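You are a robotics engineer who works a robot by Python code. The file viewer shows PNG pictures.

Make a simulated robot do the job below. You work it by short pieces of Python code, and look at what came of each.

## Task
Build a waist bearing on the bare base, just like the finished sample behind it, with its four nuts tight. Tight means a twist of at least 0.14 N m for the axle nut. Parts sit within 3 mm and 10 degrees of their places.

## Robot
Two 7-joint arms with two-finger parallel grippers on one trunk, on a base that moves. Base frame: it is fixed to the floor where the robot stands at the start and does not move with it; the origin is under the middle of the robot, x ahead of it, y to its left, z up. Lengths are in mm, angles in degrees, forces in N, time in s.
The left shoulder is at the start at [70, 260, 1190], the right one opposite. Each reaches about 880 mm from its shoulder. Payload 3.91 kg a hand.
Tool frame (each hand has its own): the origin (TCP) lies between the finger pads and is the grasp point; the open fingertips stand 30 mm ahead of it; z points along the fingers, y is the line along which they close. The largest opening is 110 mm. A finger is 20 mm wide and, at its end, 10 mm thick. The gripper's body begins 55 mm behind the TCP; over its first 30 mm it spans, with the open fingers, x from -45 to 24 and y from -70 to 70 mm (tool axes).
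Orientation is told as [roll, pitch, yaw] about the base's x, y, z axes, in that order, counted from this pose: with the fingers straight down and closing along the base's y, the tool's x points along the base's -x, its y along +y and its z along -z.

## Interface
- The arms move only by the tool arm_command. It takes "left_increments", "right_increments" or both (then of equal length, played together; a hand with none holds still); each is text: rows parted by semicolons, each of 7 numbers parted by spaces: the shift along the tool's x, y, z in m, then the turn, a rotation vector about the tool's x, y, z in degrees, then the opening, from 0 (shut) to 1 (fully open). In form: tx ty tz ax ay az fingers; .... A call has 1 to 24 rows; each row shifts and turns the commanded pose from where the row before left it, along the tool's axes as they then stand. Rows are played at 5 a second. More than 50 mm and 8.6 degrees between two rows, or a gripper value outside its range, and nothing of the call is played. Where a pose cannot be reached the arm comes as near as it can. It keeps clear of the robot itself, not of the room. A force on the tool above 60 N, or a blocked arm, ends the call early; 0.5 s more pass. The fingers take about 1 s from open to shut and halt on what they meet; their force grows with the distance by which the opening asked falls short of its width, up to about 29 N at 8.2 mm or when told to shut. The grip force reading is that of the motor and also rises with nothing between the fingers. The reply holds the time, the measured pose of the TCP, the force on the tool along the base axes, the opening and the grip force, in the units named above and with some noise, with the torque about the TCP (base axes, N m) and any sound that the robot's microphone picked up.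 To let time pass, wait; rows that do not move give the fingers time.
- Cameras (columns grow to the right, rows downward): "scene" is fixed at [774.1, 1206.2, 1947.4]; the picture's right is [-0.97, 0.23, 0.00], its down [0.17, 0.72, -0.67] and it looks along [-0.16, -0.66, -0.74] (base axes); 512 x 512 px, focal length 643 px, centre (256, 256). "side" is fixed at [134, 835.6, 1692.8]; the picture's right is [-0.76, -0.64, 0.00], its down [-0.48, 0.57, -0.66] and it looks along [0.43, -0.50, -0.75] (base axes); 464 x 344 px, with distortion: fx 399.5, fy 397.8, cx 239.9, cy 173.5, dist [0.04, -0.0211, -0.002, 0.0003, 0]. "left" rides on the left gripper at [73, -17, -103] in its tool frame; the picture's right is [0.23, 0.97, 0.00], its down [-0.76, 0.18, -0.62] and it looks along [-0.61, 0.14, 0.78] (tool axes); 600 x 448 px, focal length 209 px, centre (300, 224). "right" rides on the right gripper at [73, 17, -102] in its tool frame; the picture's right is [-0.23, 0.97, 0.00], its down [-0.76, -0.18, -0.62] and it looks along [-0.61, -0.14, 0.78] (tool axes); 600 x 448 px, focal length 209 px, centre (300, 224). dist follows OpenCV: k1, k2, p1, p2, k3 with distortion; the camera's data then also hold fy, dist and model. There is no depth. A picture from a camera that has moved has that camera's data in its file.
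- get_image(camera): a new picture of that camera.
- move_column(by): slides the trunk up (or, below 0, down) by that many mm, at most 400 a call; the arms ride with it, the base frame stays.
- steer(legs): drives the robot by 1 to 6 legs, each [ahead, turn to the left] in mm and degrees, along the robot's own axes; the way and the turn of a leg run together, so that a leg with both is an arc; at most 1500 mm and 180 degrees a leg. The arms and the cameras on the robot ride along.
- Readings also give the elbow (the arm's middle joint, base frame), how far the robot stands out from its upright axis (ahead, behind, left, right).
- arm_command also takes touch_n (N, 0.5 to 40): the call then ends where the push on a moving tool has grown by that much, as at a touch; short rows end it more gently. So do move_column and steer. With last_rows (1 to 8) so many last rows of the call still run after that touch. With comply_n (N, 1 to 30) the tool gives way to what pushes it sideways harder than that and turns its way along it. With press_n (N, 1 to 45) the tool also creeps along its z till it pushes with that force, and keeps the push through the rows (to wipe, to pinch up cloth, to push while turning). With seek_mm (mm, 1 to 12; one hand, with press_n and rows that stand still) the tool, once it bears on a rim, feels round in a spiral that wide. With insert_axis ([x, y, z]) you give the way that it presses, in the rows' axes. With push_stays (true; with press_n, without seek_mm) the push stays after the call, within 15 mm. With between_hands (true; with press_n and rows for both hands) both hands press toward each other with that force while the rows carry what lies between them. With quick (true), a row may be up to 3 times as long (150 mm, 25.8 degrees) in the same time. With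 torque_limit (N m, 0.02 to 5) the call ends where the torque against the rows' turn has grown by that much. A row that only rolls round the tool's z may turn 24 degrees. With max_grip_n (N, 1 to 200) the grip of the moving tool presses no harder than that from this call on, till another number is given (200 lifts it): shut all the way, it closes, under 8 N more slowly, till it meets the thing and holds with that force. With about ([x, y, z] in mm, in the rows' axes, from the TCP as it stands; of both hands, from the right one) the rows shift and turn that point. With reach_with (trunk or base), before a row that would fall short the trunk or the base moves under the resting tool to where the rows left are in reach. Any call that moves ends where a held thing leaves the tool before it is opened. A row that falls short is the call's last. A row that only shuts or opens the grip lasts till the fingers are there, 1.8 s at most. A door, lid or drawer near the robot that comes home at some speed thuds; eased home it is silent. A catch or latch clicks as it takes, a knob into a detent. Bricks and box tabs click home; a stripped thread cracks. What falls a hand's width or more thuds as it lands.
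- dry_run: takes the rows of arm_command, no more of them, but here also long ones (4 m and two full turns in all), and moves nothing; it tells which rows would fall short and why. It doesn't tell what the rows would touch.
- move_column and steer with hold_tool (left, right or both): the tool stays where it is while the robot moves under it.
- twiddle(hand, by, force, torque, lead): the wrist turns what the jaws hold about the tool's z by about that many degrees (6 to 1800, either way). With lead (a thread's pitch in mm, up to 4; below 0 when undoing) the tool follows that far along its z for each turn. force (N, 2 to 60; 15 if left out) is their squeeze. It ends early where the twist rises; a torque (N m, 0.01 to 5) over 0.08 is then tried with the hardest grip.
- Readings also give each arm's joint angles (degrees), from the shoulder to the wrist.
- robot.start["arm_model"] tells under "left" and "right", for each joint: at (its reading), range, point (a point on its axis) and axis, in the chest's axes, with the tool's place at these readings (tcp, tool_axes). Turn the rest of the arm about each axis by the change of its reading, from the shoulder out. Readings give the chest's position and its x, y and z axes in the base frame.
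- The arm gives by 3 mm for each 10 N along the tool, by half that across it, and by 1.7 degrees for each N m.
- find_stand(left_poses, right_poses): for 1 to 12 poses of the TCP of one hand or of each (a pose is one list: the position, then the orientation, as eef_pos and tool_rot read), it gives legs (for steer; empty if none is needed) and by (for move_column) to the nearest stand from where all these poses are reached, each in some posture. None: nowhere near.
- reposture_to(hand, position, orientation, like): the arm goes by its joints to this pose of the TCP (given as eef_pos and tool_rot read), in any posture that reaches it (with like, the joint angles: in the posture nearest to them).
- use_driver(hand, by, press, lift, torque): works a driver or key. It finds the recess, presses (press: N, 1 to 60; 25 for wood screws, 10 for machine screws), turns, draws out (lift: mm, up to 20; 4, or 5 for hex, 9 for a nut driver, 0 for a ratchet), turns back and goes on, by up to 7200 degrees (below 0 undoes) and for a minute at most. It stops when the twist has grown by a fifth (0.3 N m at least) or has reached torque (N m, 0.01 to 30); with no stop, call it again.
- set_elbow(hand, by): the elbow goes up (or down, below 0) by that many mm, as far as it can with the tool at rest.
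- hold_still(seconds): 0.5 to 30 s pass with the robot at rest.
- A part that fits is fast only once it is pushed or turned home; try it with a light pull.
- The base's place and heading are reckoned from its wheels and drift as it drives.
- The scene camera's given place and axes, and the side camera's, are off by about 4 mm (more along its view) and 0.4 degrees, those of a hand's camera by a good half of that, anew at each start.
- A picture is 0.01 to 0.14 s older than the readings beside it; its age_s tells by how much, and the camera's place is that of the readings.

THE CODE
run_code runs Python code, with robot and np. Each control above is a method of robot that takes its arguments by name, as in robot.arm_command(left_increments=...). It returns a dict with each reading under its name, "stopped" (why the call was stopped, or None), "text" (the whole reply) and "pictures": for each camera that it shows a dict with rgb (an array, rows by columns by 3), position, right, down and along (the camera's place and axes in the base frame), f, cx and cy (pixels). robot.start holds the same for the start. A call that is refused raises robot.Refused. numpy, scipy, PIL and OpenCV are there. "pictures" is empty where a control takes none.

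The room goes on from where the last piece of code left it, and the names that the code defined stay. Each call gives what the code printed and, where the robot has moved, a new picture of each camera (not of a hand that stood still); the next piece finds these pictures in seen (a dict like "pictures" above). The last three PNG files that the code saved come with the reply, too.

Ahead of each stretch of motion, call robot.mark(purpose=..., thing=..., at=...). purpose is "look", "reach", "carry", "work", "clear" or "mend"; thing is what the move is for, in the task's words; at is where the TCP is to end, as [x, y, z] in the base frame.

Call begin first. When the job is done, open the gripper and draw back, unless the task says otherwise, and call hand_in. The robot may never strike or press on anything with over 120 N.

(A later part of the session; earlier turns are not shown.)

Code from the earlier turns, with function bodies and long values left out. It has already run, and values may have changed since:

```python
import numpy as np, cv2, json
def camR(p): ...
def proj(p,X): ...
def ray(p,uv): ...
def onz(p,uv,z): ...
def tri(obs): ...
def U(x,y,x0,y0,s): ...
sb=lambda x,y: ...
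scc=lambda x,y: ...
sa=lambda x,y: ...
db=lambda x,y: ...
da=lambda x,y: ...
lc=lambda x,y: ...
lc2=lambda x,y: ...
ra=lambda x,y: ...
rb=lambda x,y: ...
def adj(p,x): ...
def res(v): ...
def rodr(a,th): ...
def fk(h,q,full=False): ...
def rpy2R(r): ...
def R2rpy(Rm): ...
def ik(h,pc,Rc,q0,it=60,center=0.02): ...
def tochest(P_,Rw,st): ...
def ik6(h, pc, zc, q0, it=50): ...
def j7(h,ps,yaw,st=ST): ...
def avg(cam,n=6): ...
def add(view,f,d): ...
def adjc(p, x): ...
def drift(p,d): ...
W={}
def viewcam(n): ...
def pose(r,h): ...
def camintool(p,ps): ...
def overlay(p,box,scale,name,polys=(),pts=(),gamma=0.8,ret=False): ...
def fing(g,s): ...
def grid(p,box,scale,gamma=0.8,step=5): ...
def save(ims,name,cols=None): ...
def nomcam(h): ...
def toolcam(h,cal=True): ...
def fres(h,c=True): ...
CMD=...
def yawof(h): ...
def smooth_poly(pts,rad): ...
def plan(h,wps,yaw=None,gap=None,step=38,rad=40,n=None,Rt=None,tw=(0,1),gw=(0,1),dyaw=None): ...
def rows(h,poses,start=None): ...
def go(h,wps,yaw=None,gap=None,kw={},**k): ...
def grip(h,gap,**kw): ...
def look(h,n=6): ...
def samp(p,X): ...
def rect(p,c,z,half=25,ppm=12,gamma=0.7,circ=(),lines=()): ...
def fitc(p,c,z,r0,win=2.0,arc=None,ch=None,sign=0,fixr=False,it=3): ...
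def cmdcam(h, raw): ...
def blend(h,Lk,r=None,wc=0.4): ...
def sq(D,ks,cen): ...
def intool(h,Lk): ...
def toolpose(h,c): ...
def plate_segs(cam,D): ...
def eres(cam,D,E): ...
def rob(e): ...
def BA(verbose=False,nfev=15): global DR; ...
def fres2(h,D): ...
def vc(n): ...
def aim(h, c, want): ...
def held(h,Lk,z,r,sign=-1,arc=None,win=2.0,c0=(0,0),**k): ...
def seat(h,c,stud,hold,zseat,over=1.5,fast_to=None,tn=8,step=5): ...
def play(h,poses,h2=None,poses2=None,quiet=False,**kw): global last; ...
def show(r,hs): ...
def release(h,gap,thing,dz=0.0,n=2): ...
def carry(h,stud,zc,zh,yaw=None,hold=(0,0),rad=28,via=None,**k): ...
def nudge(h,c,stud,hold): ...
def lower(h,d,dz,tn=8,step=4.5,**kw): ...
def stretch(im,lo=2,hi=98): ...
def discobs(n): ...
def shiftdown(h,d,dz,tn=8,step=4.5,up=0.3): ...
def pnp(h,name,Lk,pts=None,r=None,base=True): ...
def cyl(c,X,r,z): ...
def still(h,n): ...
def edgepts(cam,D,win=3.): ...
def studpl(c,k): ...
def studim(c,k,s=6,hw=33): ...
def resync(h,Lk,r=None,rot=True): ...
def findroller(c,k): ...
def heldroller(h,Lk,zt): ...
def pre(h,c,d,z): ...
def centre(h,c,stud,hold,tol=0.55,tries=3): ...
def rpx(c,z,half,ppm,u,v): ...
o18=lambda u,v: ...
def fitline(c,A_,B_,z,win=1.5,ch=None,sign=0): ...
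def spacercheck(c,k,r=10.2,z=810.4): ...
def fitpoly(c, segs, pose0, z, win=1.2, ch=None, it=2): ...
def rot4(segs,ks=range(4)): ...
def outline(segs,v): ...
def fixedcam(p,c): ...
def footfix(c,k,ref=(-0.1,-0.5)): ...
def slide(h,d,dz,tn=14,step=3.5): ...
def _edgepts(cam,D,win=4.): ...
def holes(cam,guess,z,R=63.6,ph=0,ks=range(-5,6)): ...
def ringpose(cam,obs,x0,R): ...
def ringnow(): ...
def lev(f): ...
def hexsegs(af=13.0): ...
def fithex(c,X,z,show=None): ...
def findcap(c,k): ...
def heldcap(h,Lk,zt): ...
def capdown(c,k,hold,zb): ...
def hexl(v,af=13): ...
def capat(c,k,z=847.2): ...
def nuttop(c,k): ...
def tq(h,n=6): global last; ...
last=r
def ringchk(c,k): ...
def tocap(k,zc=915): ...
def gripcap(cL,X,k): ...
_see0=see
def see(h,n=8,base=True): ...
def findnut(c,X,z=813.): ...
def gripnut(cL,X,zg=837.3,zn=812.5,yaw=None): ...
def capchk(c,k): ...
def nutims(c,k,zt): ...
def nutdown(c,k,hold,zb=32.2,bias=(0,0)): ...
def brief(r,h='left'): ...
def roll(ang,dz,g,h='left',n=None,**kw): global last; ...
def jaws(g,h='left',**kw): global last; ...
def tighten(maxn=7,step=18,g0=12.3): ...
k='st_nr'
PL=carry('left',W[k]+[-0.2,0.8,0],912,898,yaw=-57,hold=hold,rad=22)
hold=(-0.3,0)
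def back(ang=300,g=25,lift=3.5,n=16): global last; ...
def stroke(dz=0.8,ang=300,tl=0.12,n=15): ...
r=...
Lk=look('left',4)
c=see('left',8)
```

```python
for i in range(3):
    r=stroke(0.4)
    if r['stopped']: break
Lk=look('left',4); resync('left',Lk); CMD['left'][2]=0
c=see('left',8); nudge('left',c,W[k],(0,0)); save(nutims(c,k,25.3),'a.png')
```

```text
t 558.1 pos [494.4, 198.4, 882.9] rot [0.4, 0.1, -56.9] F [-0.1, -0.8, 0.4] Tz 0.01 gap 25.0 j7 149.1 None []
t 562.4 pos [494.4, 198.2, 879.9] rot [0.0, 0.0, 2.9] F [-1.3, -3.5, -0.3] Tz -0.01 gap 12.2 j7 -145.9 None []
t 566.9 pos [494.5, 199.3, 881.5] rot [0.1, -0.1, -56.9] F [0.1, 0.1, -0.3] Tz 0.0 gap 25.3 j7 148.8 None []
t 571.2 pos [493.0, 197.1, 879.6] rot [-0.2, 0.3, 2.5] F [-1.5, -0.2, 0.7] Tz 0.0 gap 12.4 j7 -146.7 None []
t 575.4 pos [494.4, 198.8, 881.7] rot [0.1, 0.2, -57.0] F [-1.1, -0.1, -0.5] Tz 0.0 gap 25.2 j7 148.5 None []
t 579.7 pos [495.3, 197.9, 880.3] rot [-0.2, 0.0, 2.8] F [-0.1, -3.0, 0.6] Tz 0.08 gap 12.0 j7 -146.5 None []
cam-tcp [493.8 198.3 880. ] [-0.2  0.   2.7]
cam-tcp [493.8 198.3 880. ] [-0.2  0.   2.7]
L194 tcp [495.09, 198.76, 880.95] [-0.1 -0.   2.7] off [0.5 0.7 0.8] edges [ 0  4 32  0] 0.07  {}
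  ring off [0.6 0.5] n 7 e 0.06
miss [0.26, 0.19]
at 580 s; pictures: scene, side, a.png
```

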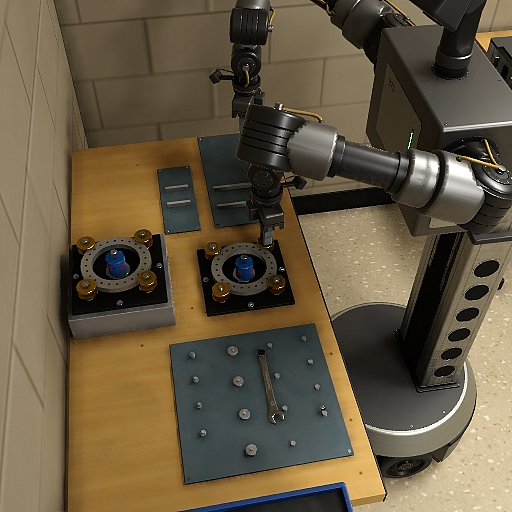

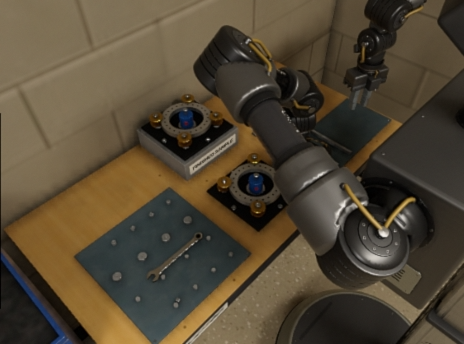

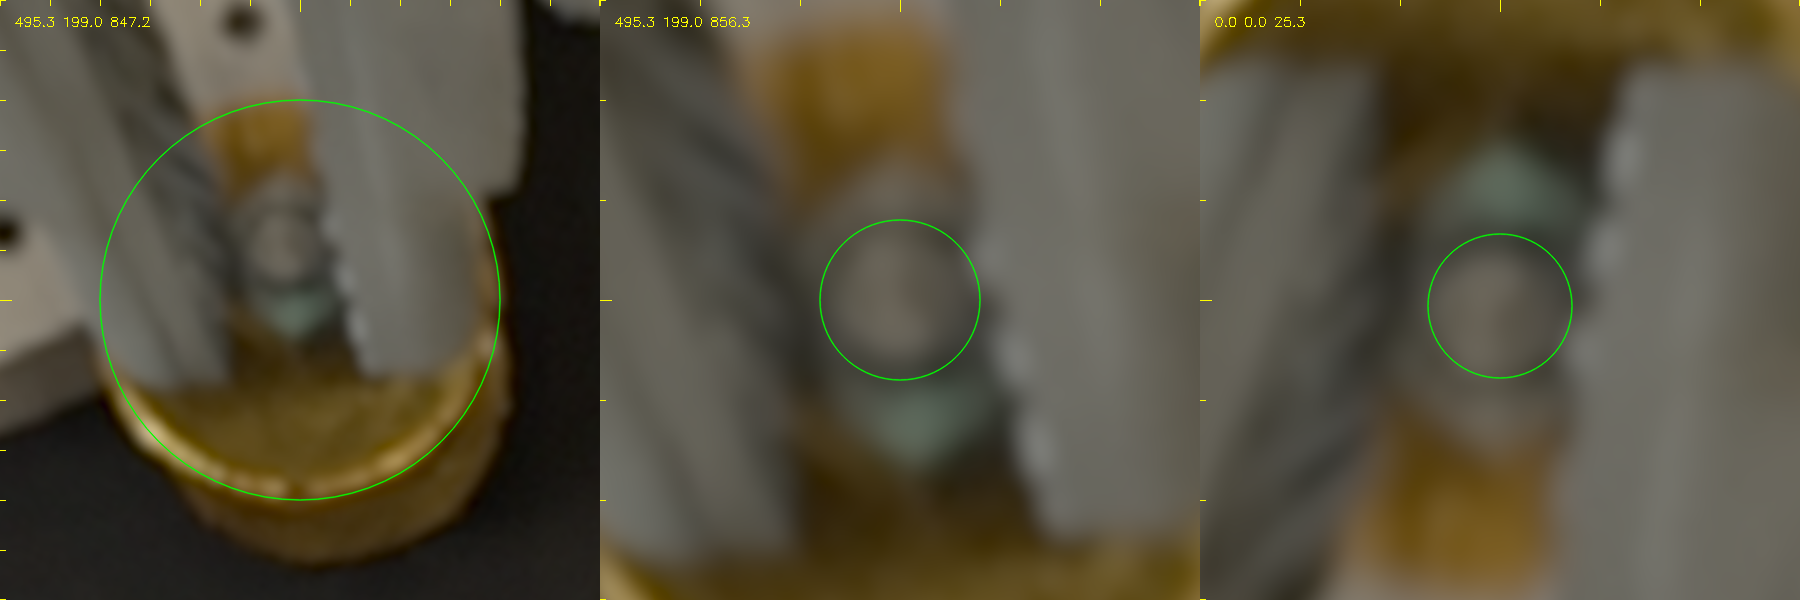

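```python
jaws(25); r=back(300)
if not r['stopped']:
    brief(jaws(0)); r=roll(36,0.1,0,n=6,torque_limit=0.3)
    r=tighten(g0=12.25)
```

```text
t 584.0 pos [495.0, 198.3, 882.6] rot [0.5, -0.1, -56.6] F [-0.6, 0.6, 0.4] Tz -0.01 gap 25.1 j7 150.1 None []
t 584.8 pos [495.3, 198.3, 882.4] rot [0.3, 0.0, -57.1] F [-0.8, 0.1, 0.0] Tz 0.04 gap 11.8 j7 149.5 None []
t 586.4 pos [494.4, 198.6, 881.7] rot [0.0, -0.2, -92.9] F [0.1, -2.2, 1.3] Tz 0.16 gap 12.1 j7 114.0 None []
t 588.0 pos [494.5, 198.6, 881.6] rot [0.3, 0.0, -110.5] F [1.9, -0.8, -0.1] Tz 0.16 gap 12.2 j7 97.4 None []
t 589.5 pos [494.8, 198.4, 882.2] rot [0.0, -0.1, -128.8] F [-1.1, 1.1, 0.4] Tz 0.13 gap 13.4 j7 79.2 None []
at 590 s; pictures: scene, left, side
```

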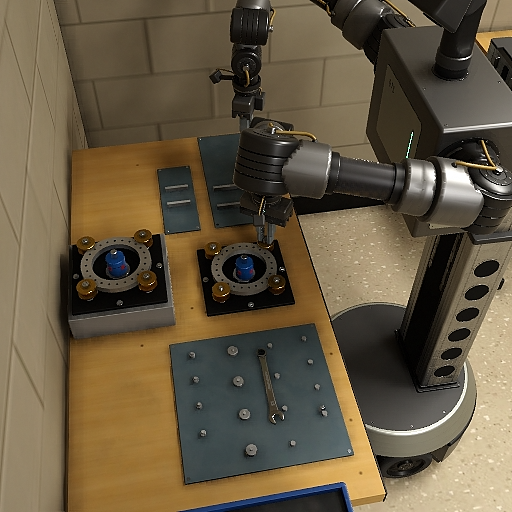

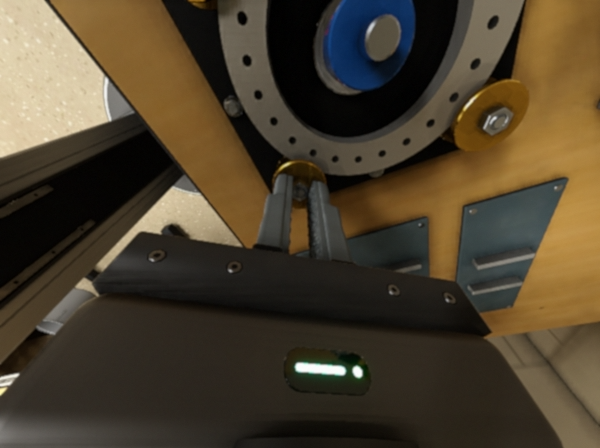

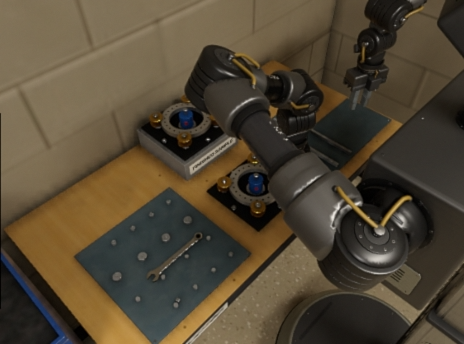

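```python
jaws(19); roll(-10,2.0,19,n=2); brief(jaws(0))
for i in range(4):
    r=roll(12,0,0,n=4,torque_limit=0.35)
    if r['left_finger_gap']>12.95 or r['stopped']: break
```

```text
t 591.2 pos [494.8, 198.2, 880.4] rot [0.0, 0.0, -118.8] F [-0.1, 0.0, 0.3] Tz 0.06 gap 19.1 j7 88.8 None []
t 592.0 pos [496.0, 199.4, 879.7] rot [0.0, 0.0, -118.7] F [0.0, -0.3, 0.4] Tz 0.09 gap 12.3 j7 88.9 None []
t 593.5 pos [496.1, 199.3, 879.7] rot [0.1, 0.0, -130.5] F [2.0, -1.6, 0.8] Tz 0.25 gap 12.4 j7 77.8 None []
t 594.7 pos [496.1, 199.0, 879.5] rot [-0.1, 0.1, -142.6] F [0.6, -1.9, 4.0] Tz 0.16 gap 12.5 j7 65.6 None []
t 595.7 pos [496.2, 199.0, 879.4] rot [0.4, 0.2, -154.3] F [1.6, -1.8, 4.0] Tz 0.15 gap 13.4 j7 54.7 None []
at 596 s; pictures: scene, left, side
```

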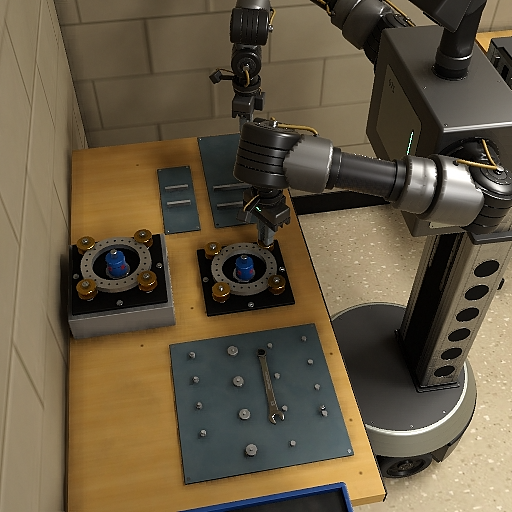

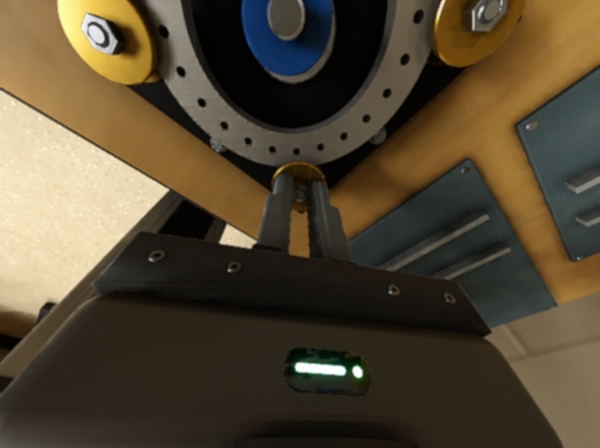

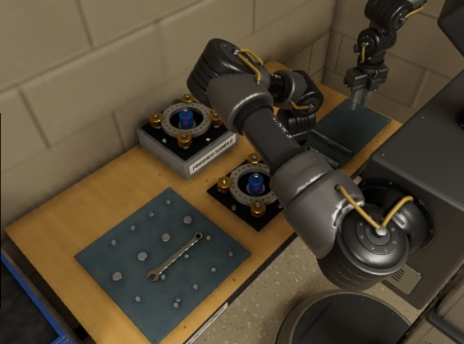

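```python
Lk=look('left',4); resync('left',Lk); CMD['left'][2]=0
p=release('left',28,'axle nut',dz=0.5)
n4=np.array([490.3,631.5,819.]); u=np.array([np.cos(np.radians(104.8)),np.sin(np.radians(104.8)),0])
tL=n4+u*(5.75-18); tL[2]=866
robot.mark(purpose='reach',thing='axle nut',at=[tL[0],tL[1],847])
PL=plan('left',[[p[0],p[1],915],[tL[0],tL[1],905],tL],yaw=-165.2,gap=36,rad=22,tw=(0.1,0.92)); print(len(PL),robot.dry_run(left_increments=rows('left',PL[:24]))['text'][:100])
play('left',PL)
cL=see('left',16,base=False)
def oddl(Xc,ang):
    uu=np.array([np.cos(np.radians(ang)),np.sin(np.radians(ang))]); vv=np.array([-uu[1],uu[0]])
    return [np.array([Xc[:2]+a*3.25*uu+b*3.75*vv for a,b in [(1,1),(1,-1),(-1,-1),(-1,1),(1,1)]])]
save([rect(cL,n4,819,20,16,0.6,lines=oddl(n4,104.8)),rect(cL,n4,813.3,20,16,0.6,circ=[([488.2,642.3],5)])],'a.png')
```

```text
cam-tcp [495.5 198.2 881.3] [   0.5    0.2 -154.3]
14 every row is in reach
left t 600.3 pos [499.2, 620.6, 866.8] rot [-0.5, -0.2, -165.7] cmd [493.4 619.7 866. ] F [-0.4, -0.4, -0.1] T [0.03, 0.01, 0.03] gap 35.2 0.2 q [106, 63, -129, 129, -67, -9, -9]
['stops so far: 1, the hardest at 94 N']
cam-tcp [496.8 621.  866.8] [  -0.4   -0.1 -165.7]
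L195 tcp [496.16, 620.33, 866.49] [  -0.3   -0.1 -165.5] off [2.7 0.7 0.5] edges [0 0 0 0] 0.00  {}
at 600 s; pictures: scene, left, side, a.png
```

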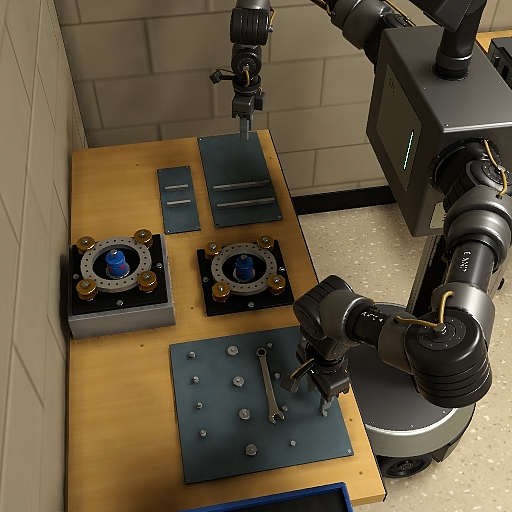

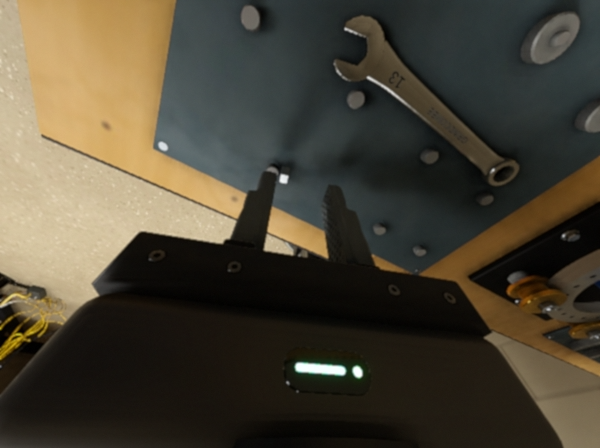

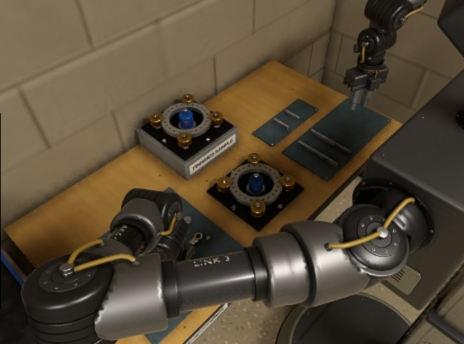

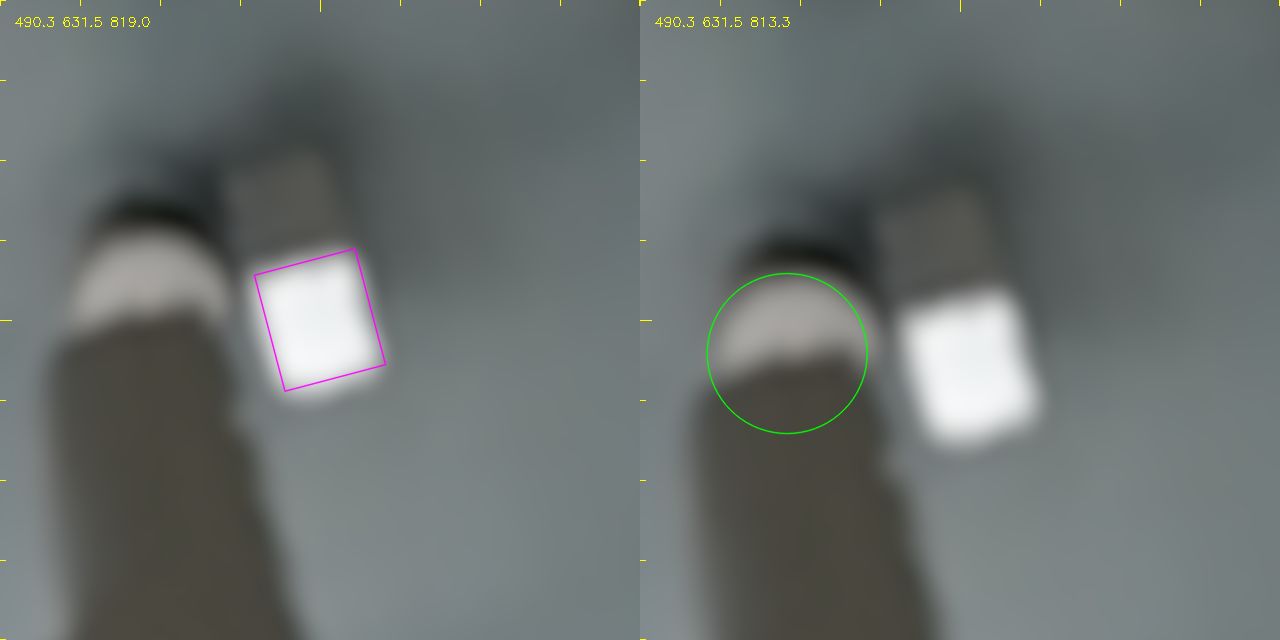

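```python
n4=np.array([490.1,631.7,819.])
want=n4+u*(3.25+3.2-17.7); want[2]=846.8
tL=aim('left',cL,want)
r=play('left',plan('left',[[tL[0],tL[1],858],tL],rad=3,n=5),touch_n=5)
cL=see('left',12,base=False); print(cL['Rt'].T@(n4-cL['tcp']))
save([rect(cL,n4,819,20,16,0.6,lines=oddl(n4,104.8)),rect(intool('left',cL),[0,0],29,25,12,0.6)],'a.png')
```

```text
left t 601.7 pos [494.8, 620.4, 848.3] rot [-0.5, -0.2, -165.6] cmd [490.2 620.2 846.3] F [0.2, 0.0, -0.2] T [0.0, 0.03, -0.01] gap 35.2 0.0 q [102, 64, -126, 128, -67, -11, -10]
['stops so far: 1, the hardest at 94 N']
cam-tcp [494.  621.7 847.2] [  -0.4   -0.1 -165.6]
L196 tcp [492.75, 620.67, 847.16] [  -0.3   -0.1 -165.4] off [2.5 0.5 0.8] edges [0 0 0 0] 0.00  {}
[  0.2 -11.2  28.2]
at 602 s; pictures: scene, left, side, a.png
```

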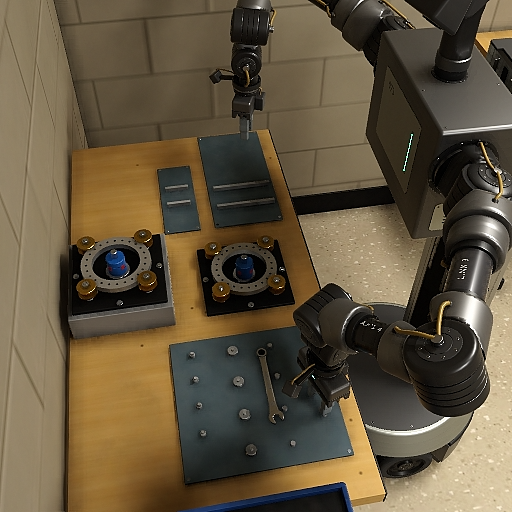

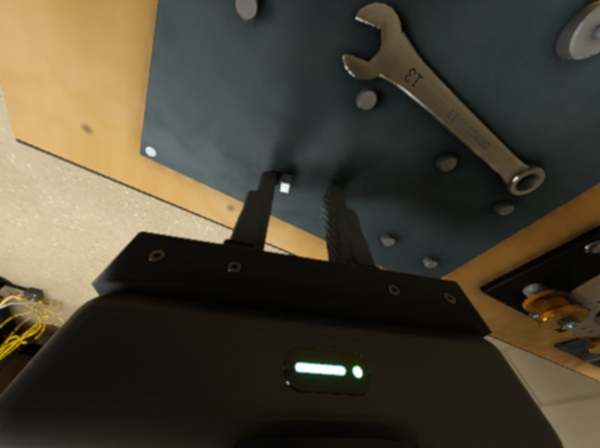

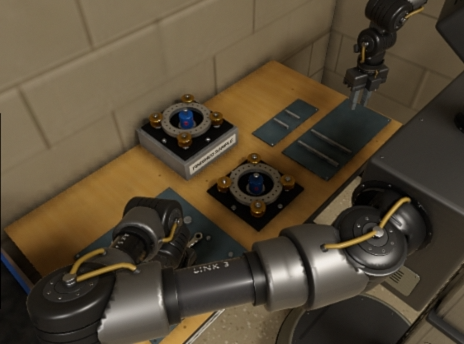

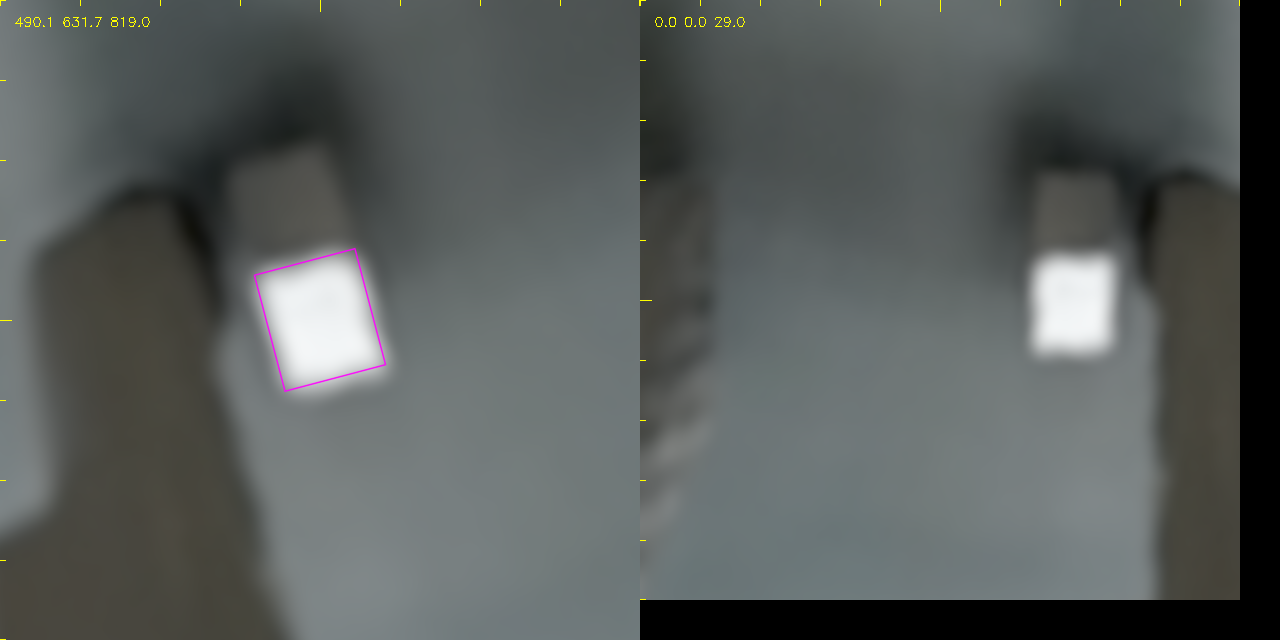

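```python
p,Rm,g=CMD['left']
robot.mark(purpose='work',thing='axle nut',at=(p-u*13).tolist())
ps=[(p-u*a+[0,0,z],Rm,g) for a,z in [(1.5,-1.2),(3.5,-1.3),(6,-0.6),(8.5,-0.1),(11,0.2),(13,0.2)]]
r=play('left',ps,touch_n=6)
cL=see('left',12,base=False)
save([rect(cL,n4-u*10,812.5,25,12,0.6,circ=[([488.2,642.3],5)])],'a.png')
```

```text
left t 603.3 pos [497.1, 608.7, 848.0] rot [-0.5, -0.3, -165.7] cmd [493.6 607.6 846.5] F [0.3, 0.3, -0.2] T [-0.02, 0.03, 0.01] gap 35.2 0.2 q [101, 62, -125, 129, -67, -11, -8]
['stops so far: 1, the hardest at 94 N']
cam-tcp [496.9 608.7 849.1] [  -0.5   -0.2 -165.6]
L197 tcp [495.62, 608.26, 847.72] [  -0.3   -0.2 -165.5] off [2.1 0.7 1.2] edges [0 0 0 0] 0.00  {}
at 603 s; pictures: scene, left, side, a.png
```

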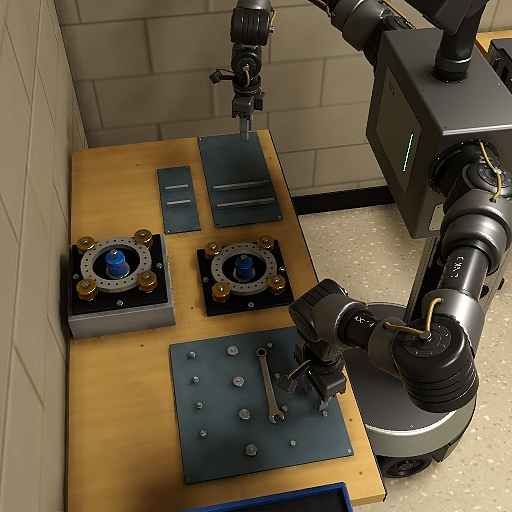

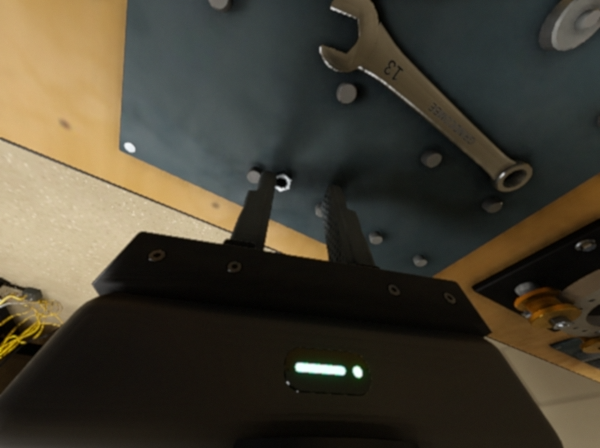

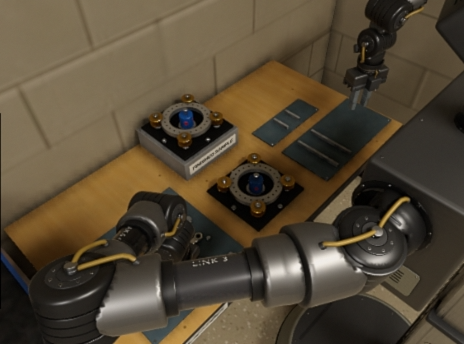

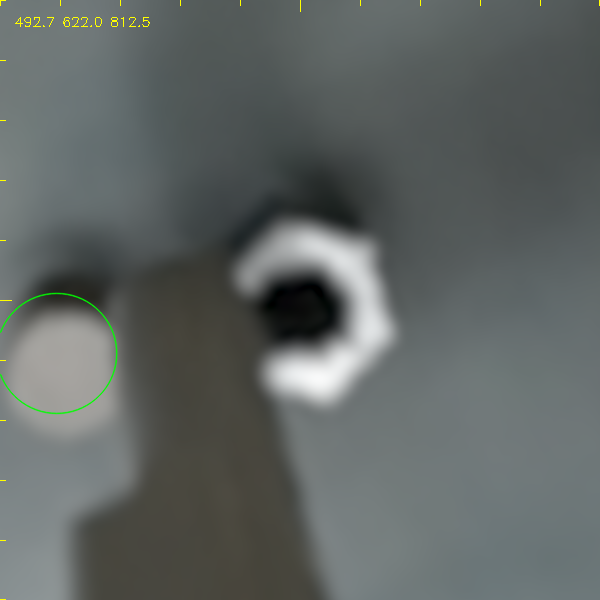

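```python
X=np.array([491.9,621.9,812.5])
robot.mark(purpose='reach',thing='axle nut',at=[X[0],X[1],837.5])
tL=aim('left',cL,[X[0]+0.6,X[1],849.5])
r=play('left',plan('left',[tL],yaw=-102,gap=22))
cL=see('left',12,base=False); X,v,im=findnut(cL,X,812.5)
Xp,rp,e=fitc(cL,[487.6,642],813.8,5,2.5,sign=-1); print(Xp,rp,e,cL['Rt'].T@(Xp-cL['tcp']))
save([im,rect(cL,X,813.8,30,10,0.6,circ=[(Xp,rp)])],'a.png')
```

```text
left t 605.4 pos [494.0, 623.2, 850.7] rot [-0.2, 0.1, -102.4] cmd [490.4 621.2 848.3] F [0.0, -0.2, -0.7] T [-0.01, 0.01, 0.0] gap 22.3 0.1 q [99, 65, -122, 128, -69, -11, 52]
['stops so far: 1, the hardest at 94 N']
cam-tcp [493.9 623.3 851.2] [  -0.3    0.2 -102.5]
L198 tcp [492.55, 622.43, 849.89] [  -0.2    0.1 -102.3] off [2.1 1.2 1.6] edges [0 0 0 0] 0.00  {}
hole [491.9 621.4 812.5] 3.72 hex [491.4 622.1  44.7   0. ] 0.14 tool [-0.6 -1.  37.4] [-1.2 -0.3 37.4]
[486.9 641.2 813.8] 5.109456887225955 0.09624755130511681 [17.1 -9.4 36.1]
at 605 s; pictures: scene, left, side, a.png
```

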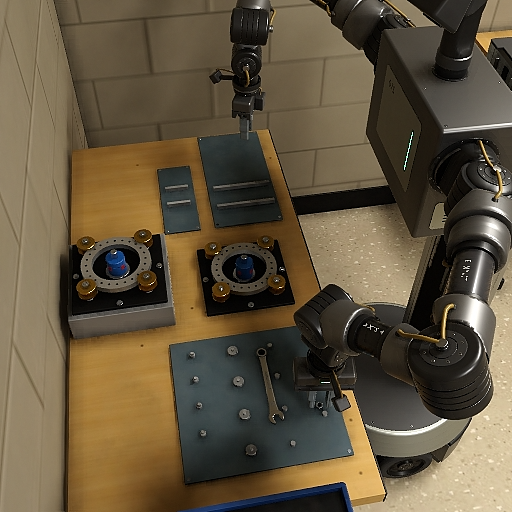

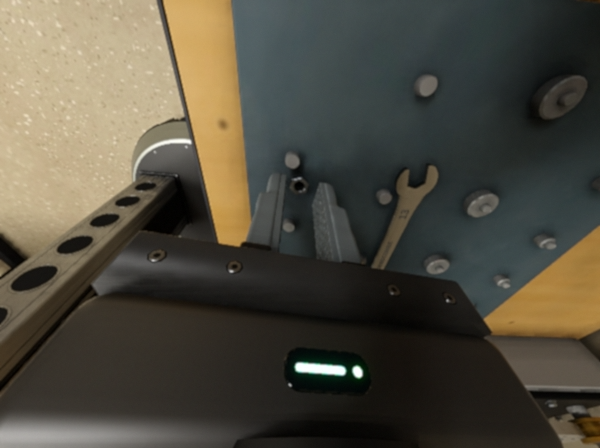

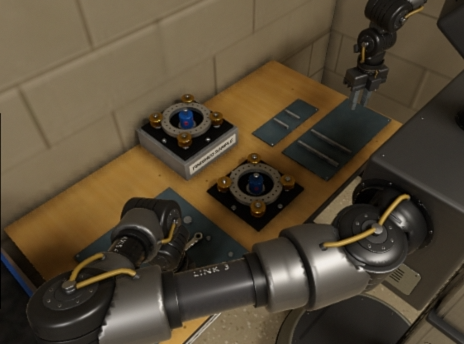

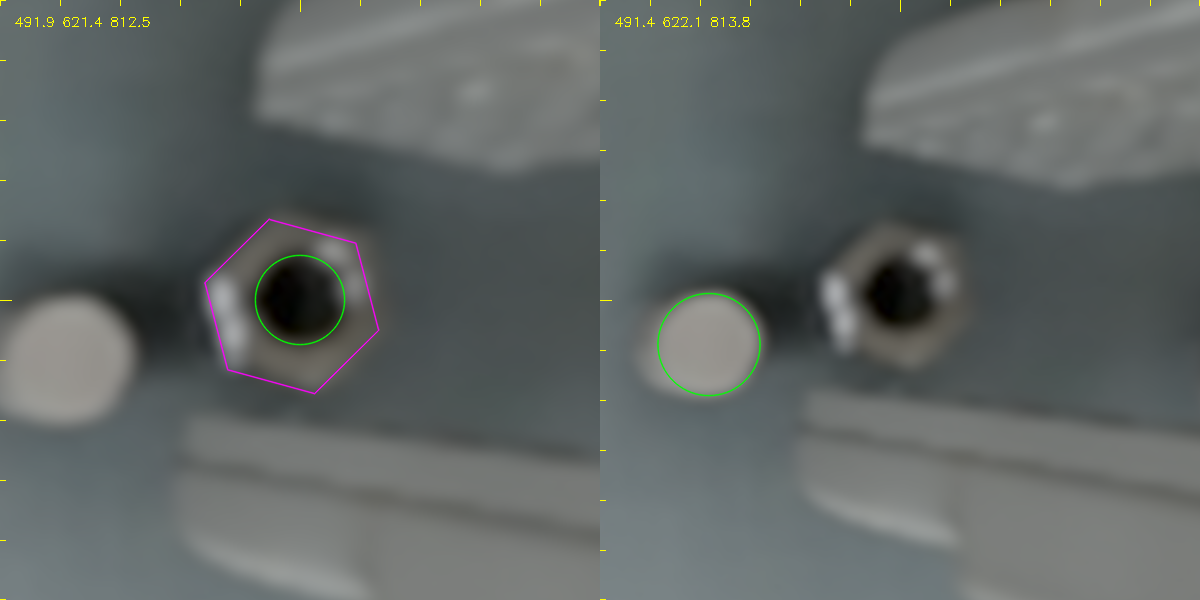

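```python
p,Rm,g=CMD['left']; d=Rm@np.array([-1.0,-0.5,0]); dz=cL['tcp'][2]-837.4
r=play('left',[(p+d*min(1,i/1.0)-[0,0,dz*i/4],Rm,g) for i in range(1,5)],touch_n=4)
cL=see('left',10,base=False); X2,v,im=findnut(cL,X,812.5); q=cL['Rt'].T@(X2-cL['tcp'])
if not r['stopped'] and abs(q[0]+0.4)<1.0 and abs(q[1])<2:
    r=grip('left',0)
    cL=see('left',8,base=False); zt=cL['tcp'][2]-812.5; print(zt)
save([im,rect(intool('left',cL),[0,0],25.3,15,20,0.6,circ=[([0,0],3.6)])],'a.png')
```

```text
left t 606.6 pos [493.4, 622.3, 837.7] rot [-0.4, 0.2, -102.7] cmd [489.7 620.3 835.8] F [-0.2, -0.3, 0.6] T [0.02, 0.0, 0.01] gap 22.3 0.0 q [97, 64, -122, 127, -67, -13, 51]
['stops so far: 1, the hardest at 94 N']
cam-tcp [491.9 621.2 837.5] [  -0.3    0.2 -102.7]
L199 tcp [491.48, 621.17, 836.89] [  -0.2    0.1 -102.4] off [1.7 0.8 1.1] edges [0 0 0 0] 0.00  {}
hole [492.2 622.5 812.5] 3.77 hex [491.8 622.8  43.3   0.3] 0.08 tool [ 1.6  0.1 24.4] [ 1.4  0.5 24.4]
at 607 s; pictures: scene, left, side, a.png
```

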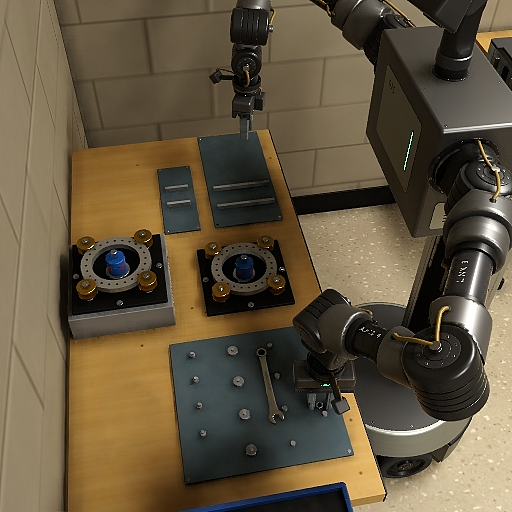

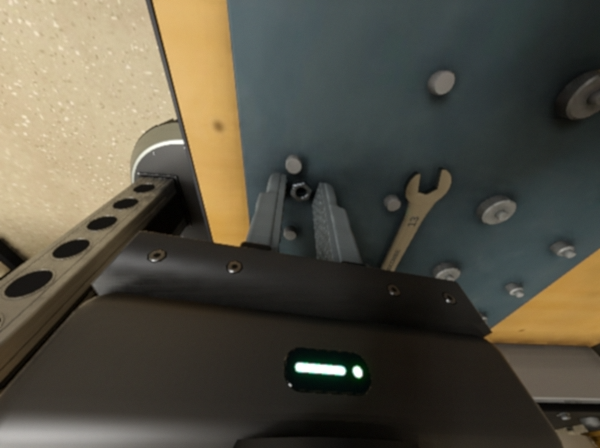

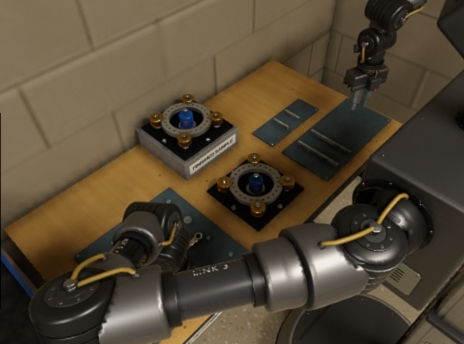

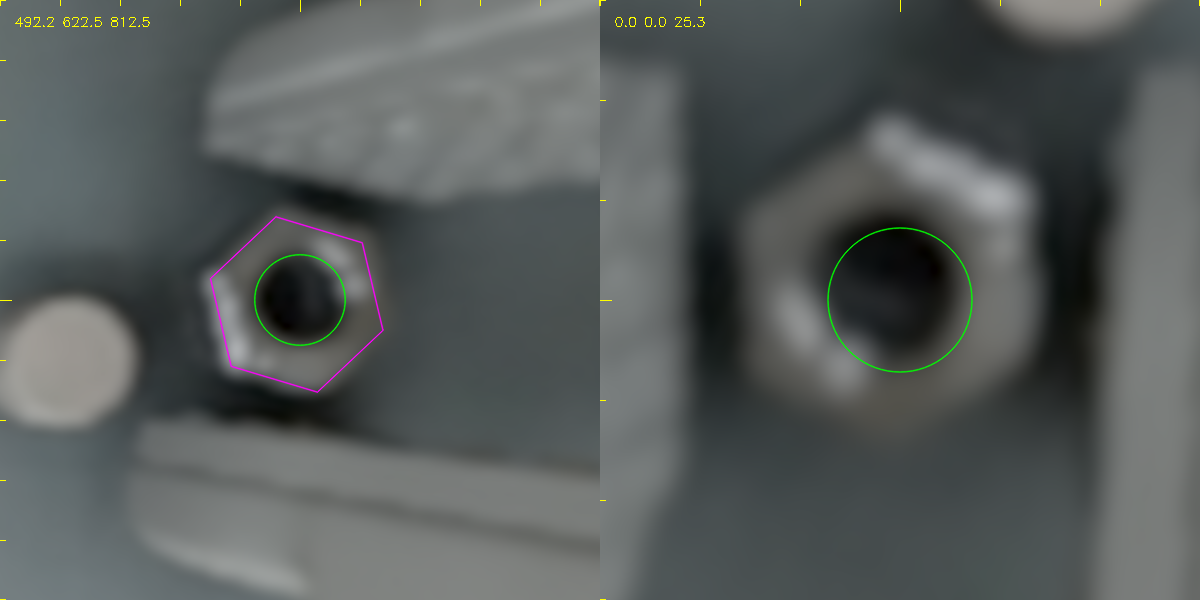

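```python
p,Rm,g=CMD['left']; d=Rm@np.array([1.2,0.2,0])
r=play('left',[(p+d,Rm,18),(p+d,Rm,0)])
cL=see('left',8,base=False); zt=cL['tcp'][2]-812.5; print(zt)
save([rect(intool('left',cL),[0,0],25.0,15,20,0.5,circ=[([0,0],3.6)])],'a.png')
```

```text
left t 607.2 pos [493.8, 621.5, 837.5] rot [-0.4, 0.2, -102.7] cmd [490.2 621.5 835.8] F [0.7, -0.3, -0.6] T [0.02, -0.03, 0.0] gap 11.8 28.9 q [97, 65, -122, 127, -67, -13, 51]
['stops so far: 1, the hardest at 94 N']
cam-tcp [492.2 622.4 837.5] [  -0.4    0.2 -102.6]
L200 tcp [491.89, 621.75, 836.83] [  -0.2    0.1 -102.4] off [1.7 0.3 1. ] edges [0 0 0 0] 0.00  {}
24.32837926953789
at 607 s; pictures: scene, left, side, a.png
```

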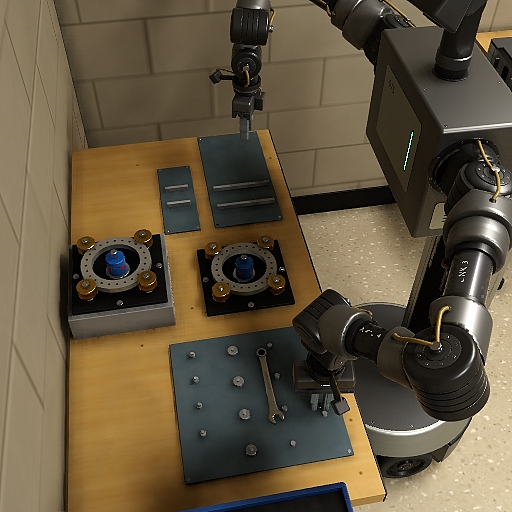

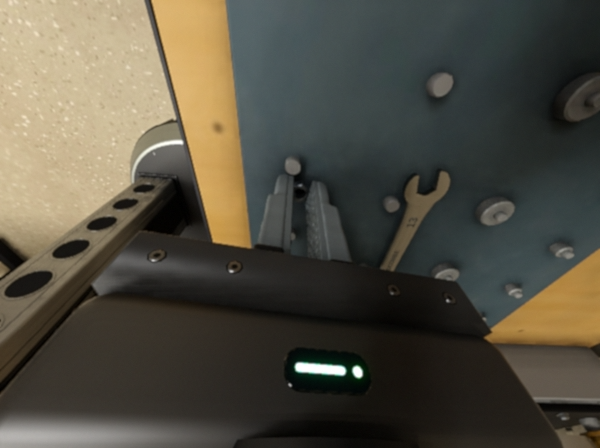

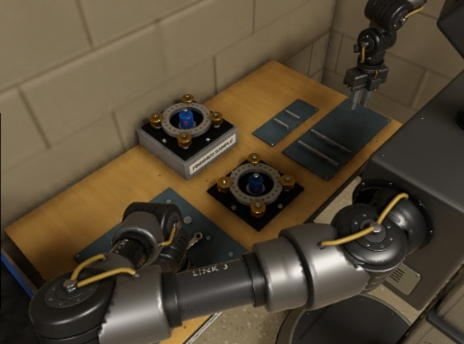

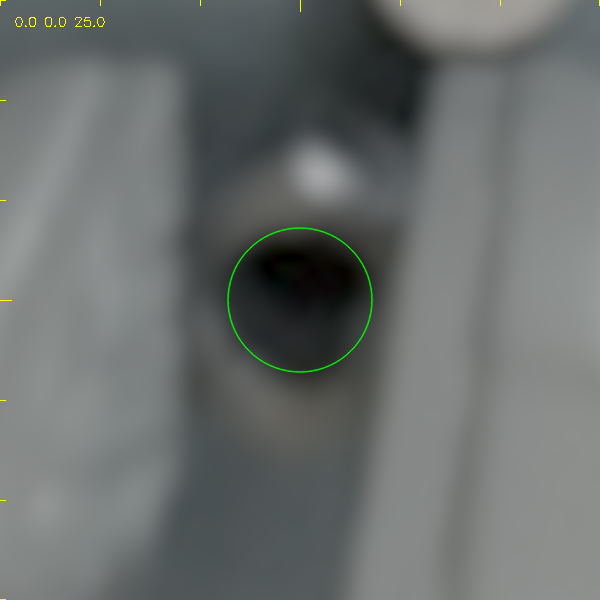

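```python
hold=(-0.1,0.0); k='st_fl'
PL=carry('left',W[k]+[-0.5,0.6,0],912,898,yaw=-28,hold=hold,rad=20)
print(robot.dry_run(left_increments=rows('left',PL[:24]))['text'][:300],len(PL)); print(np.array([p_[0] for p_ in PL[:4]]).round(1).tolist())
robot.mark(purpose='carry',thing='axle nut',at=[W[k][0],W[k][1],885.5])
r=play('left',PL)
c=see('left'); d=nudge('left',c,W[k],hold)
capchk(c,k); save(nutims(c,k,25.0),'a.png')
```

```text
every row is in reach 13
[[490.2, 621.5, 852.9], [490.4, 621.1, 887.1], [501.1, 597.1, 902.8], [515.1, 565.9, 903.8]]
left t 610.3 pos [627.0, 315.5, 897.2] rot [0.4, 0.7, -28.8] cmd [626.4 317.3 898. ] F [-0.3, -0.3, -0.5] T [-0.04, -0.01, 0.01] gap 11.8 29.3 q [99, 13, -111, 96, -71, 7, 148]
['stops so far: 1, the hardest at 94 N']
cam-tcp [626.3 315.6 897.6] [  0.3   0.6 -28.7]
L201 tcp [626.03, 316.78, 897.38] [  0.2   0.5 -28.5] off [-0.3 -0.5 -0.6] edges [16 22  0  0] 0.08  {}
  ring off [-1.   0.5] n 38 e 0.20
miss [0.83, -0.07]
cap near edge [-0.5  0.4] 0.11
at 610 s; pictures: scene, left, side, a.png
```

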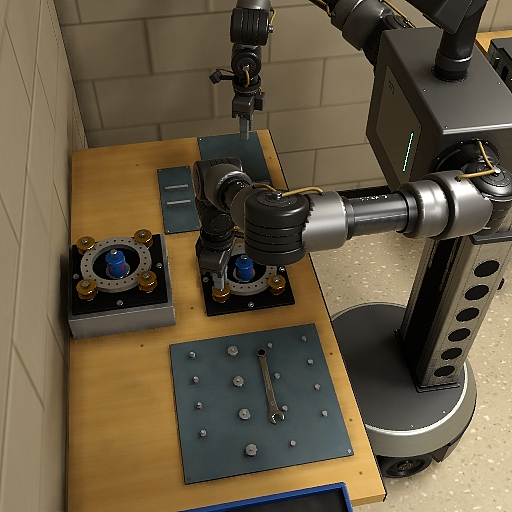

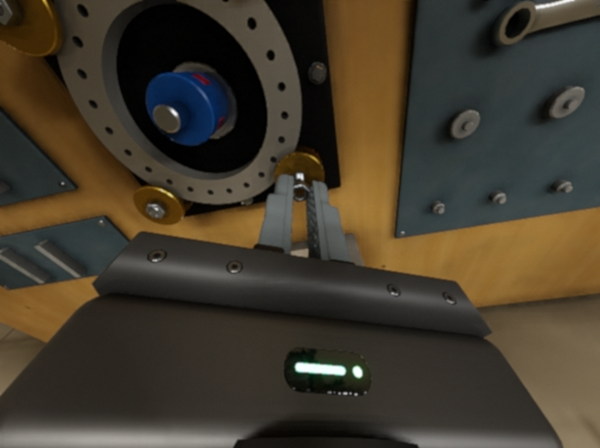

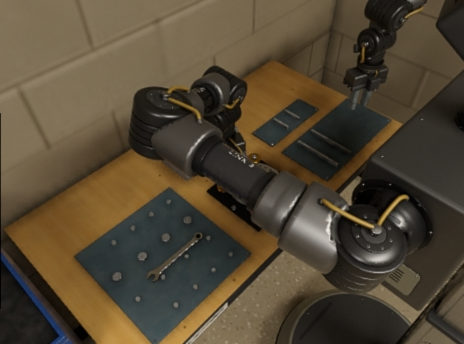

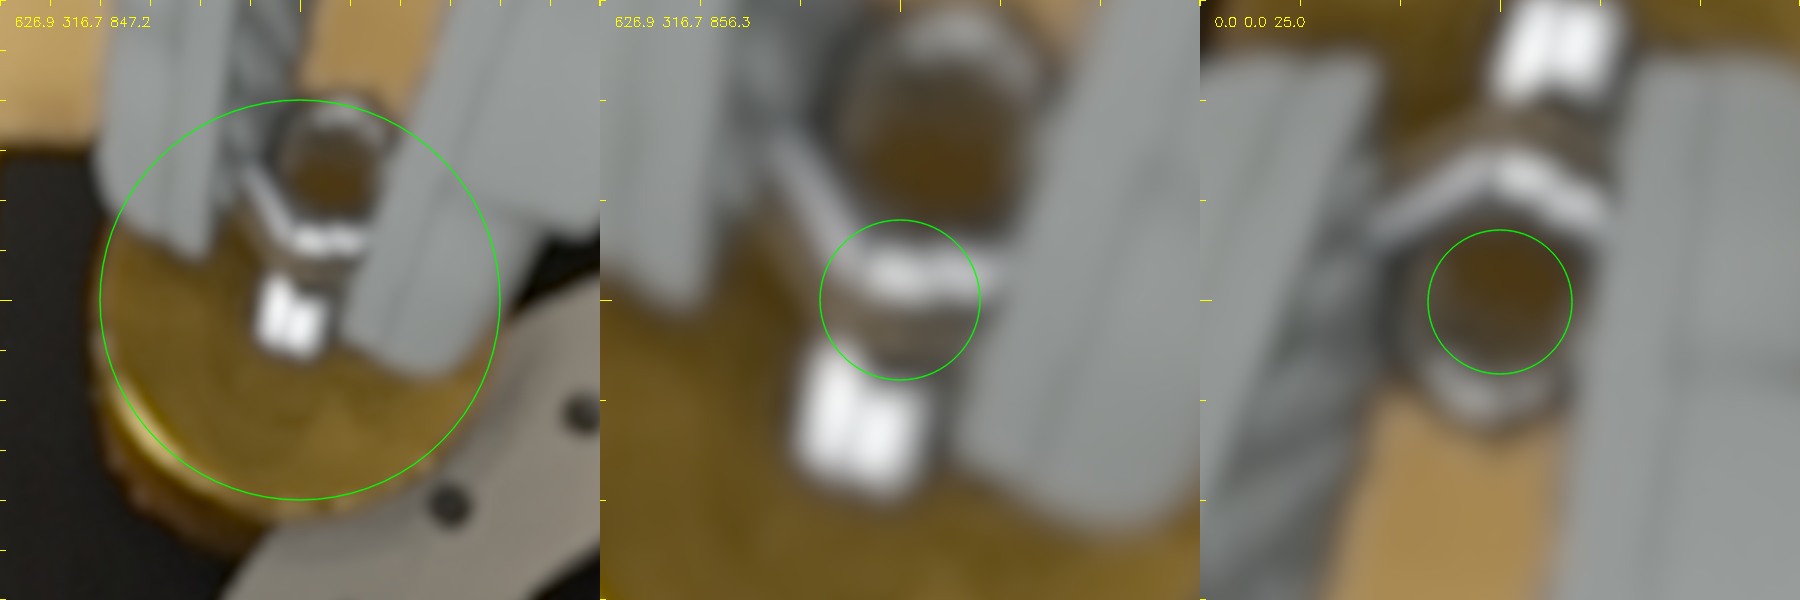

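```python
see=_see0
hold=(0.0,0.0)
c=nutdown(c,k,hold,31.5,bias=(-0.4,0.2)); capchk(c,k); save(nutims(c,k,25.0),'a.png')
```

```text
miss [0.52, 0.09]
cam-tcp [627.6 317.1 889.1] [  0.3   0.6 -28.7]
L202 tcp [626.81, 317.88, 889.36] [  0.3   0.4 -28.6] off [-0.1  0.5 -0.6] edges [18 22  0  0] 0.12  {}
miss [-0.26, -1.01]
cam-tcp [625.5 316.8 888.7] [  0.4   0.6 -28.8]
L203 tcp [626.1, 316.81, 889.07] [  0.3   0.4 -28.6] off [-0.5  0.4 -0.9] edges [16 22  0  0] 0.12  {}
miss [0.45, 0.06]
left t 613.3 pos [628.4, 315.7, 886.7] rot [0.4, 0.6, -28.8] cmd [627.  316.4 886.7] F [-0.4, 0.4, 0.3] T [0.0, 0.04, 0.0] gap 11.8 28.8 q [97, 13, -111, 95, -70, 6, 148]
['stops so far: 1, the hardest at 94 N', "stopped in row 5 (left hand): the force on the tool changed by as much as was asked; the commanded pose now lies on the row's line, as far along as the tool got"]
cam-tcp [626.4 315.7 885.6] [  0.3   0.6 -28.7]
L204 tcp [626.47, 316.49, 885.94] [  0.3   0.5 -28.6] off [-0.5  0.  -0.8] edges [17 22  0  0] 0.11  {}
miss [0.48, 0.18]
cap near edge [-0.3  0.5] 0.06
at 613 s; pictures: scene, left, side, a.png
```

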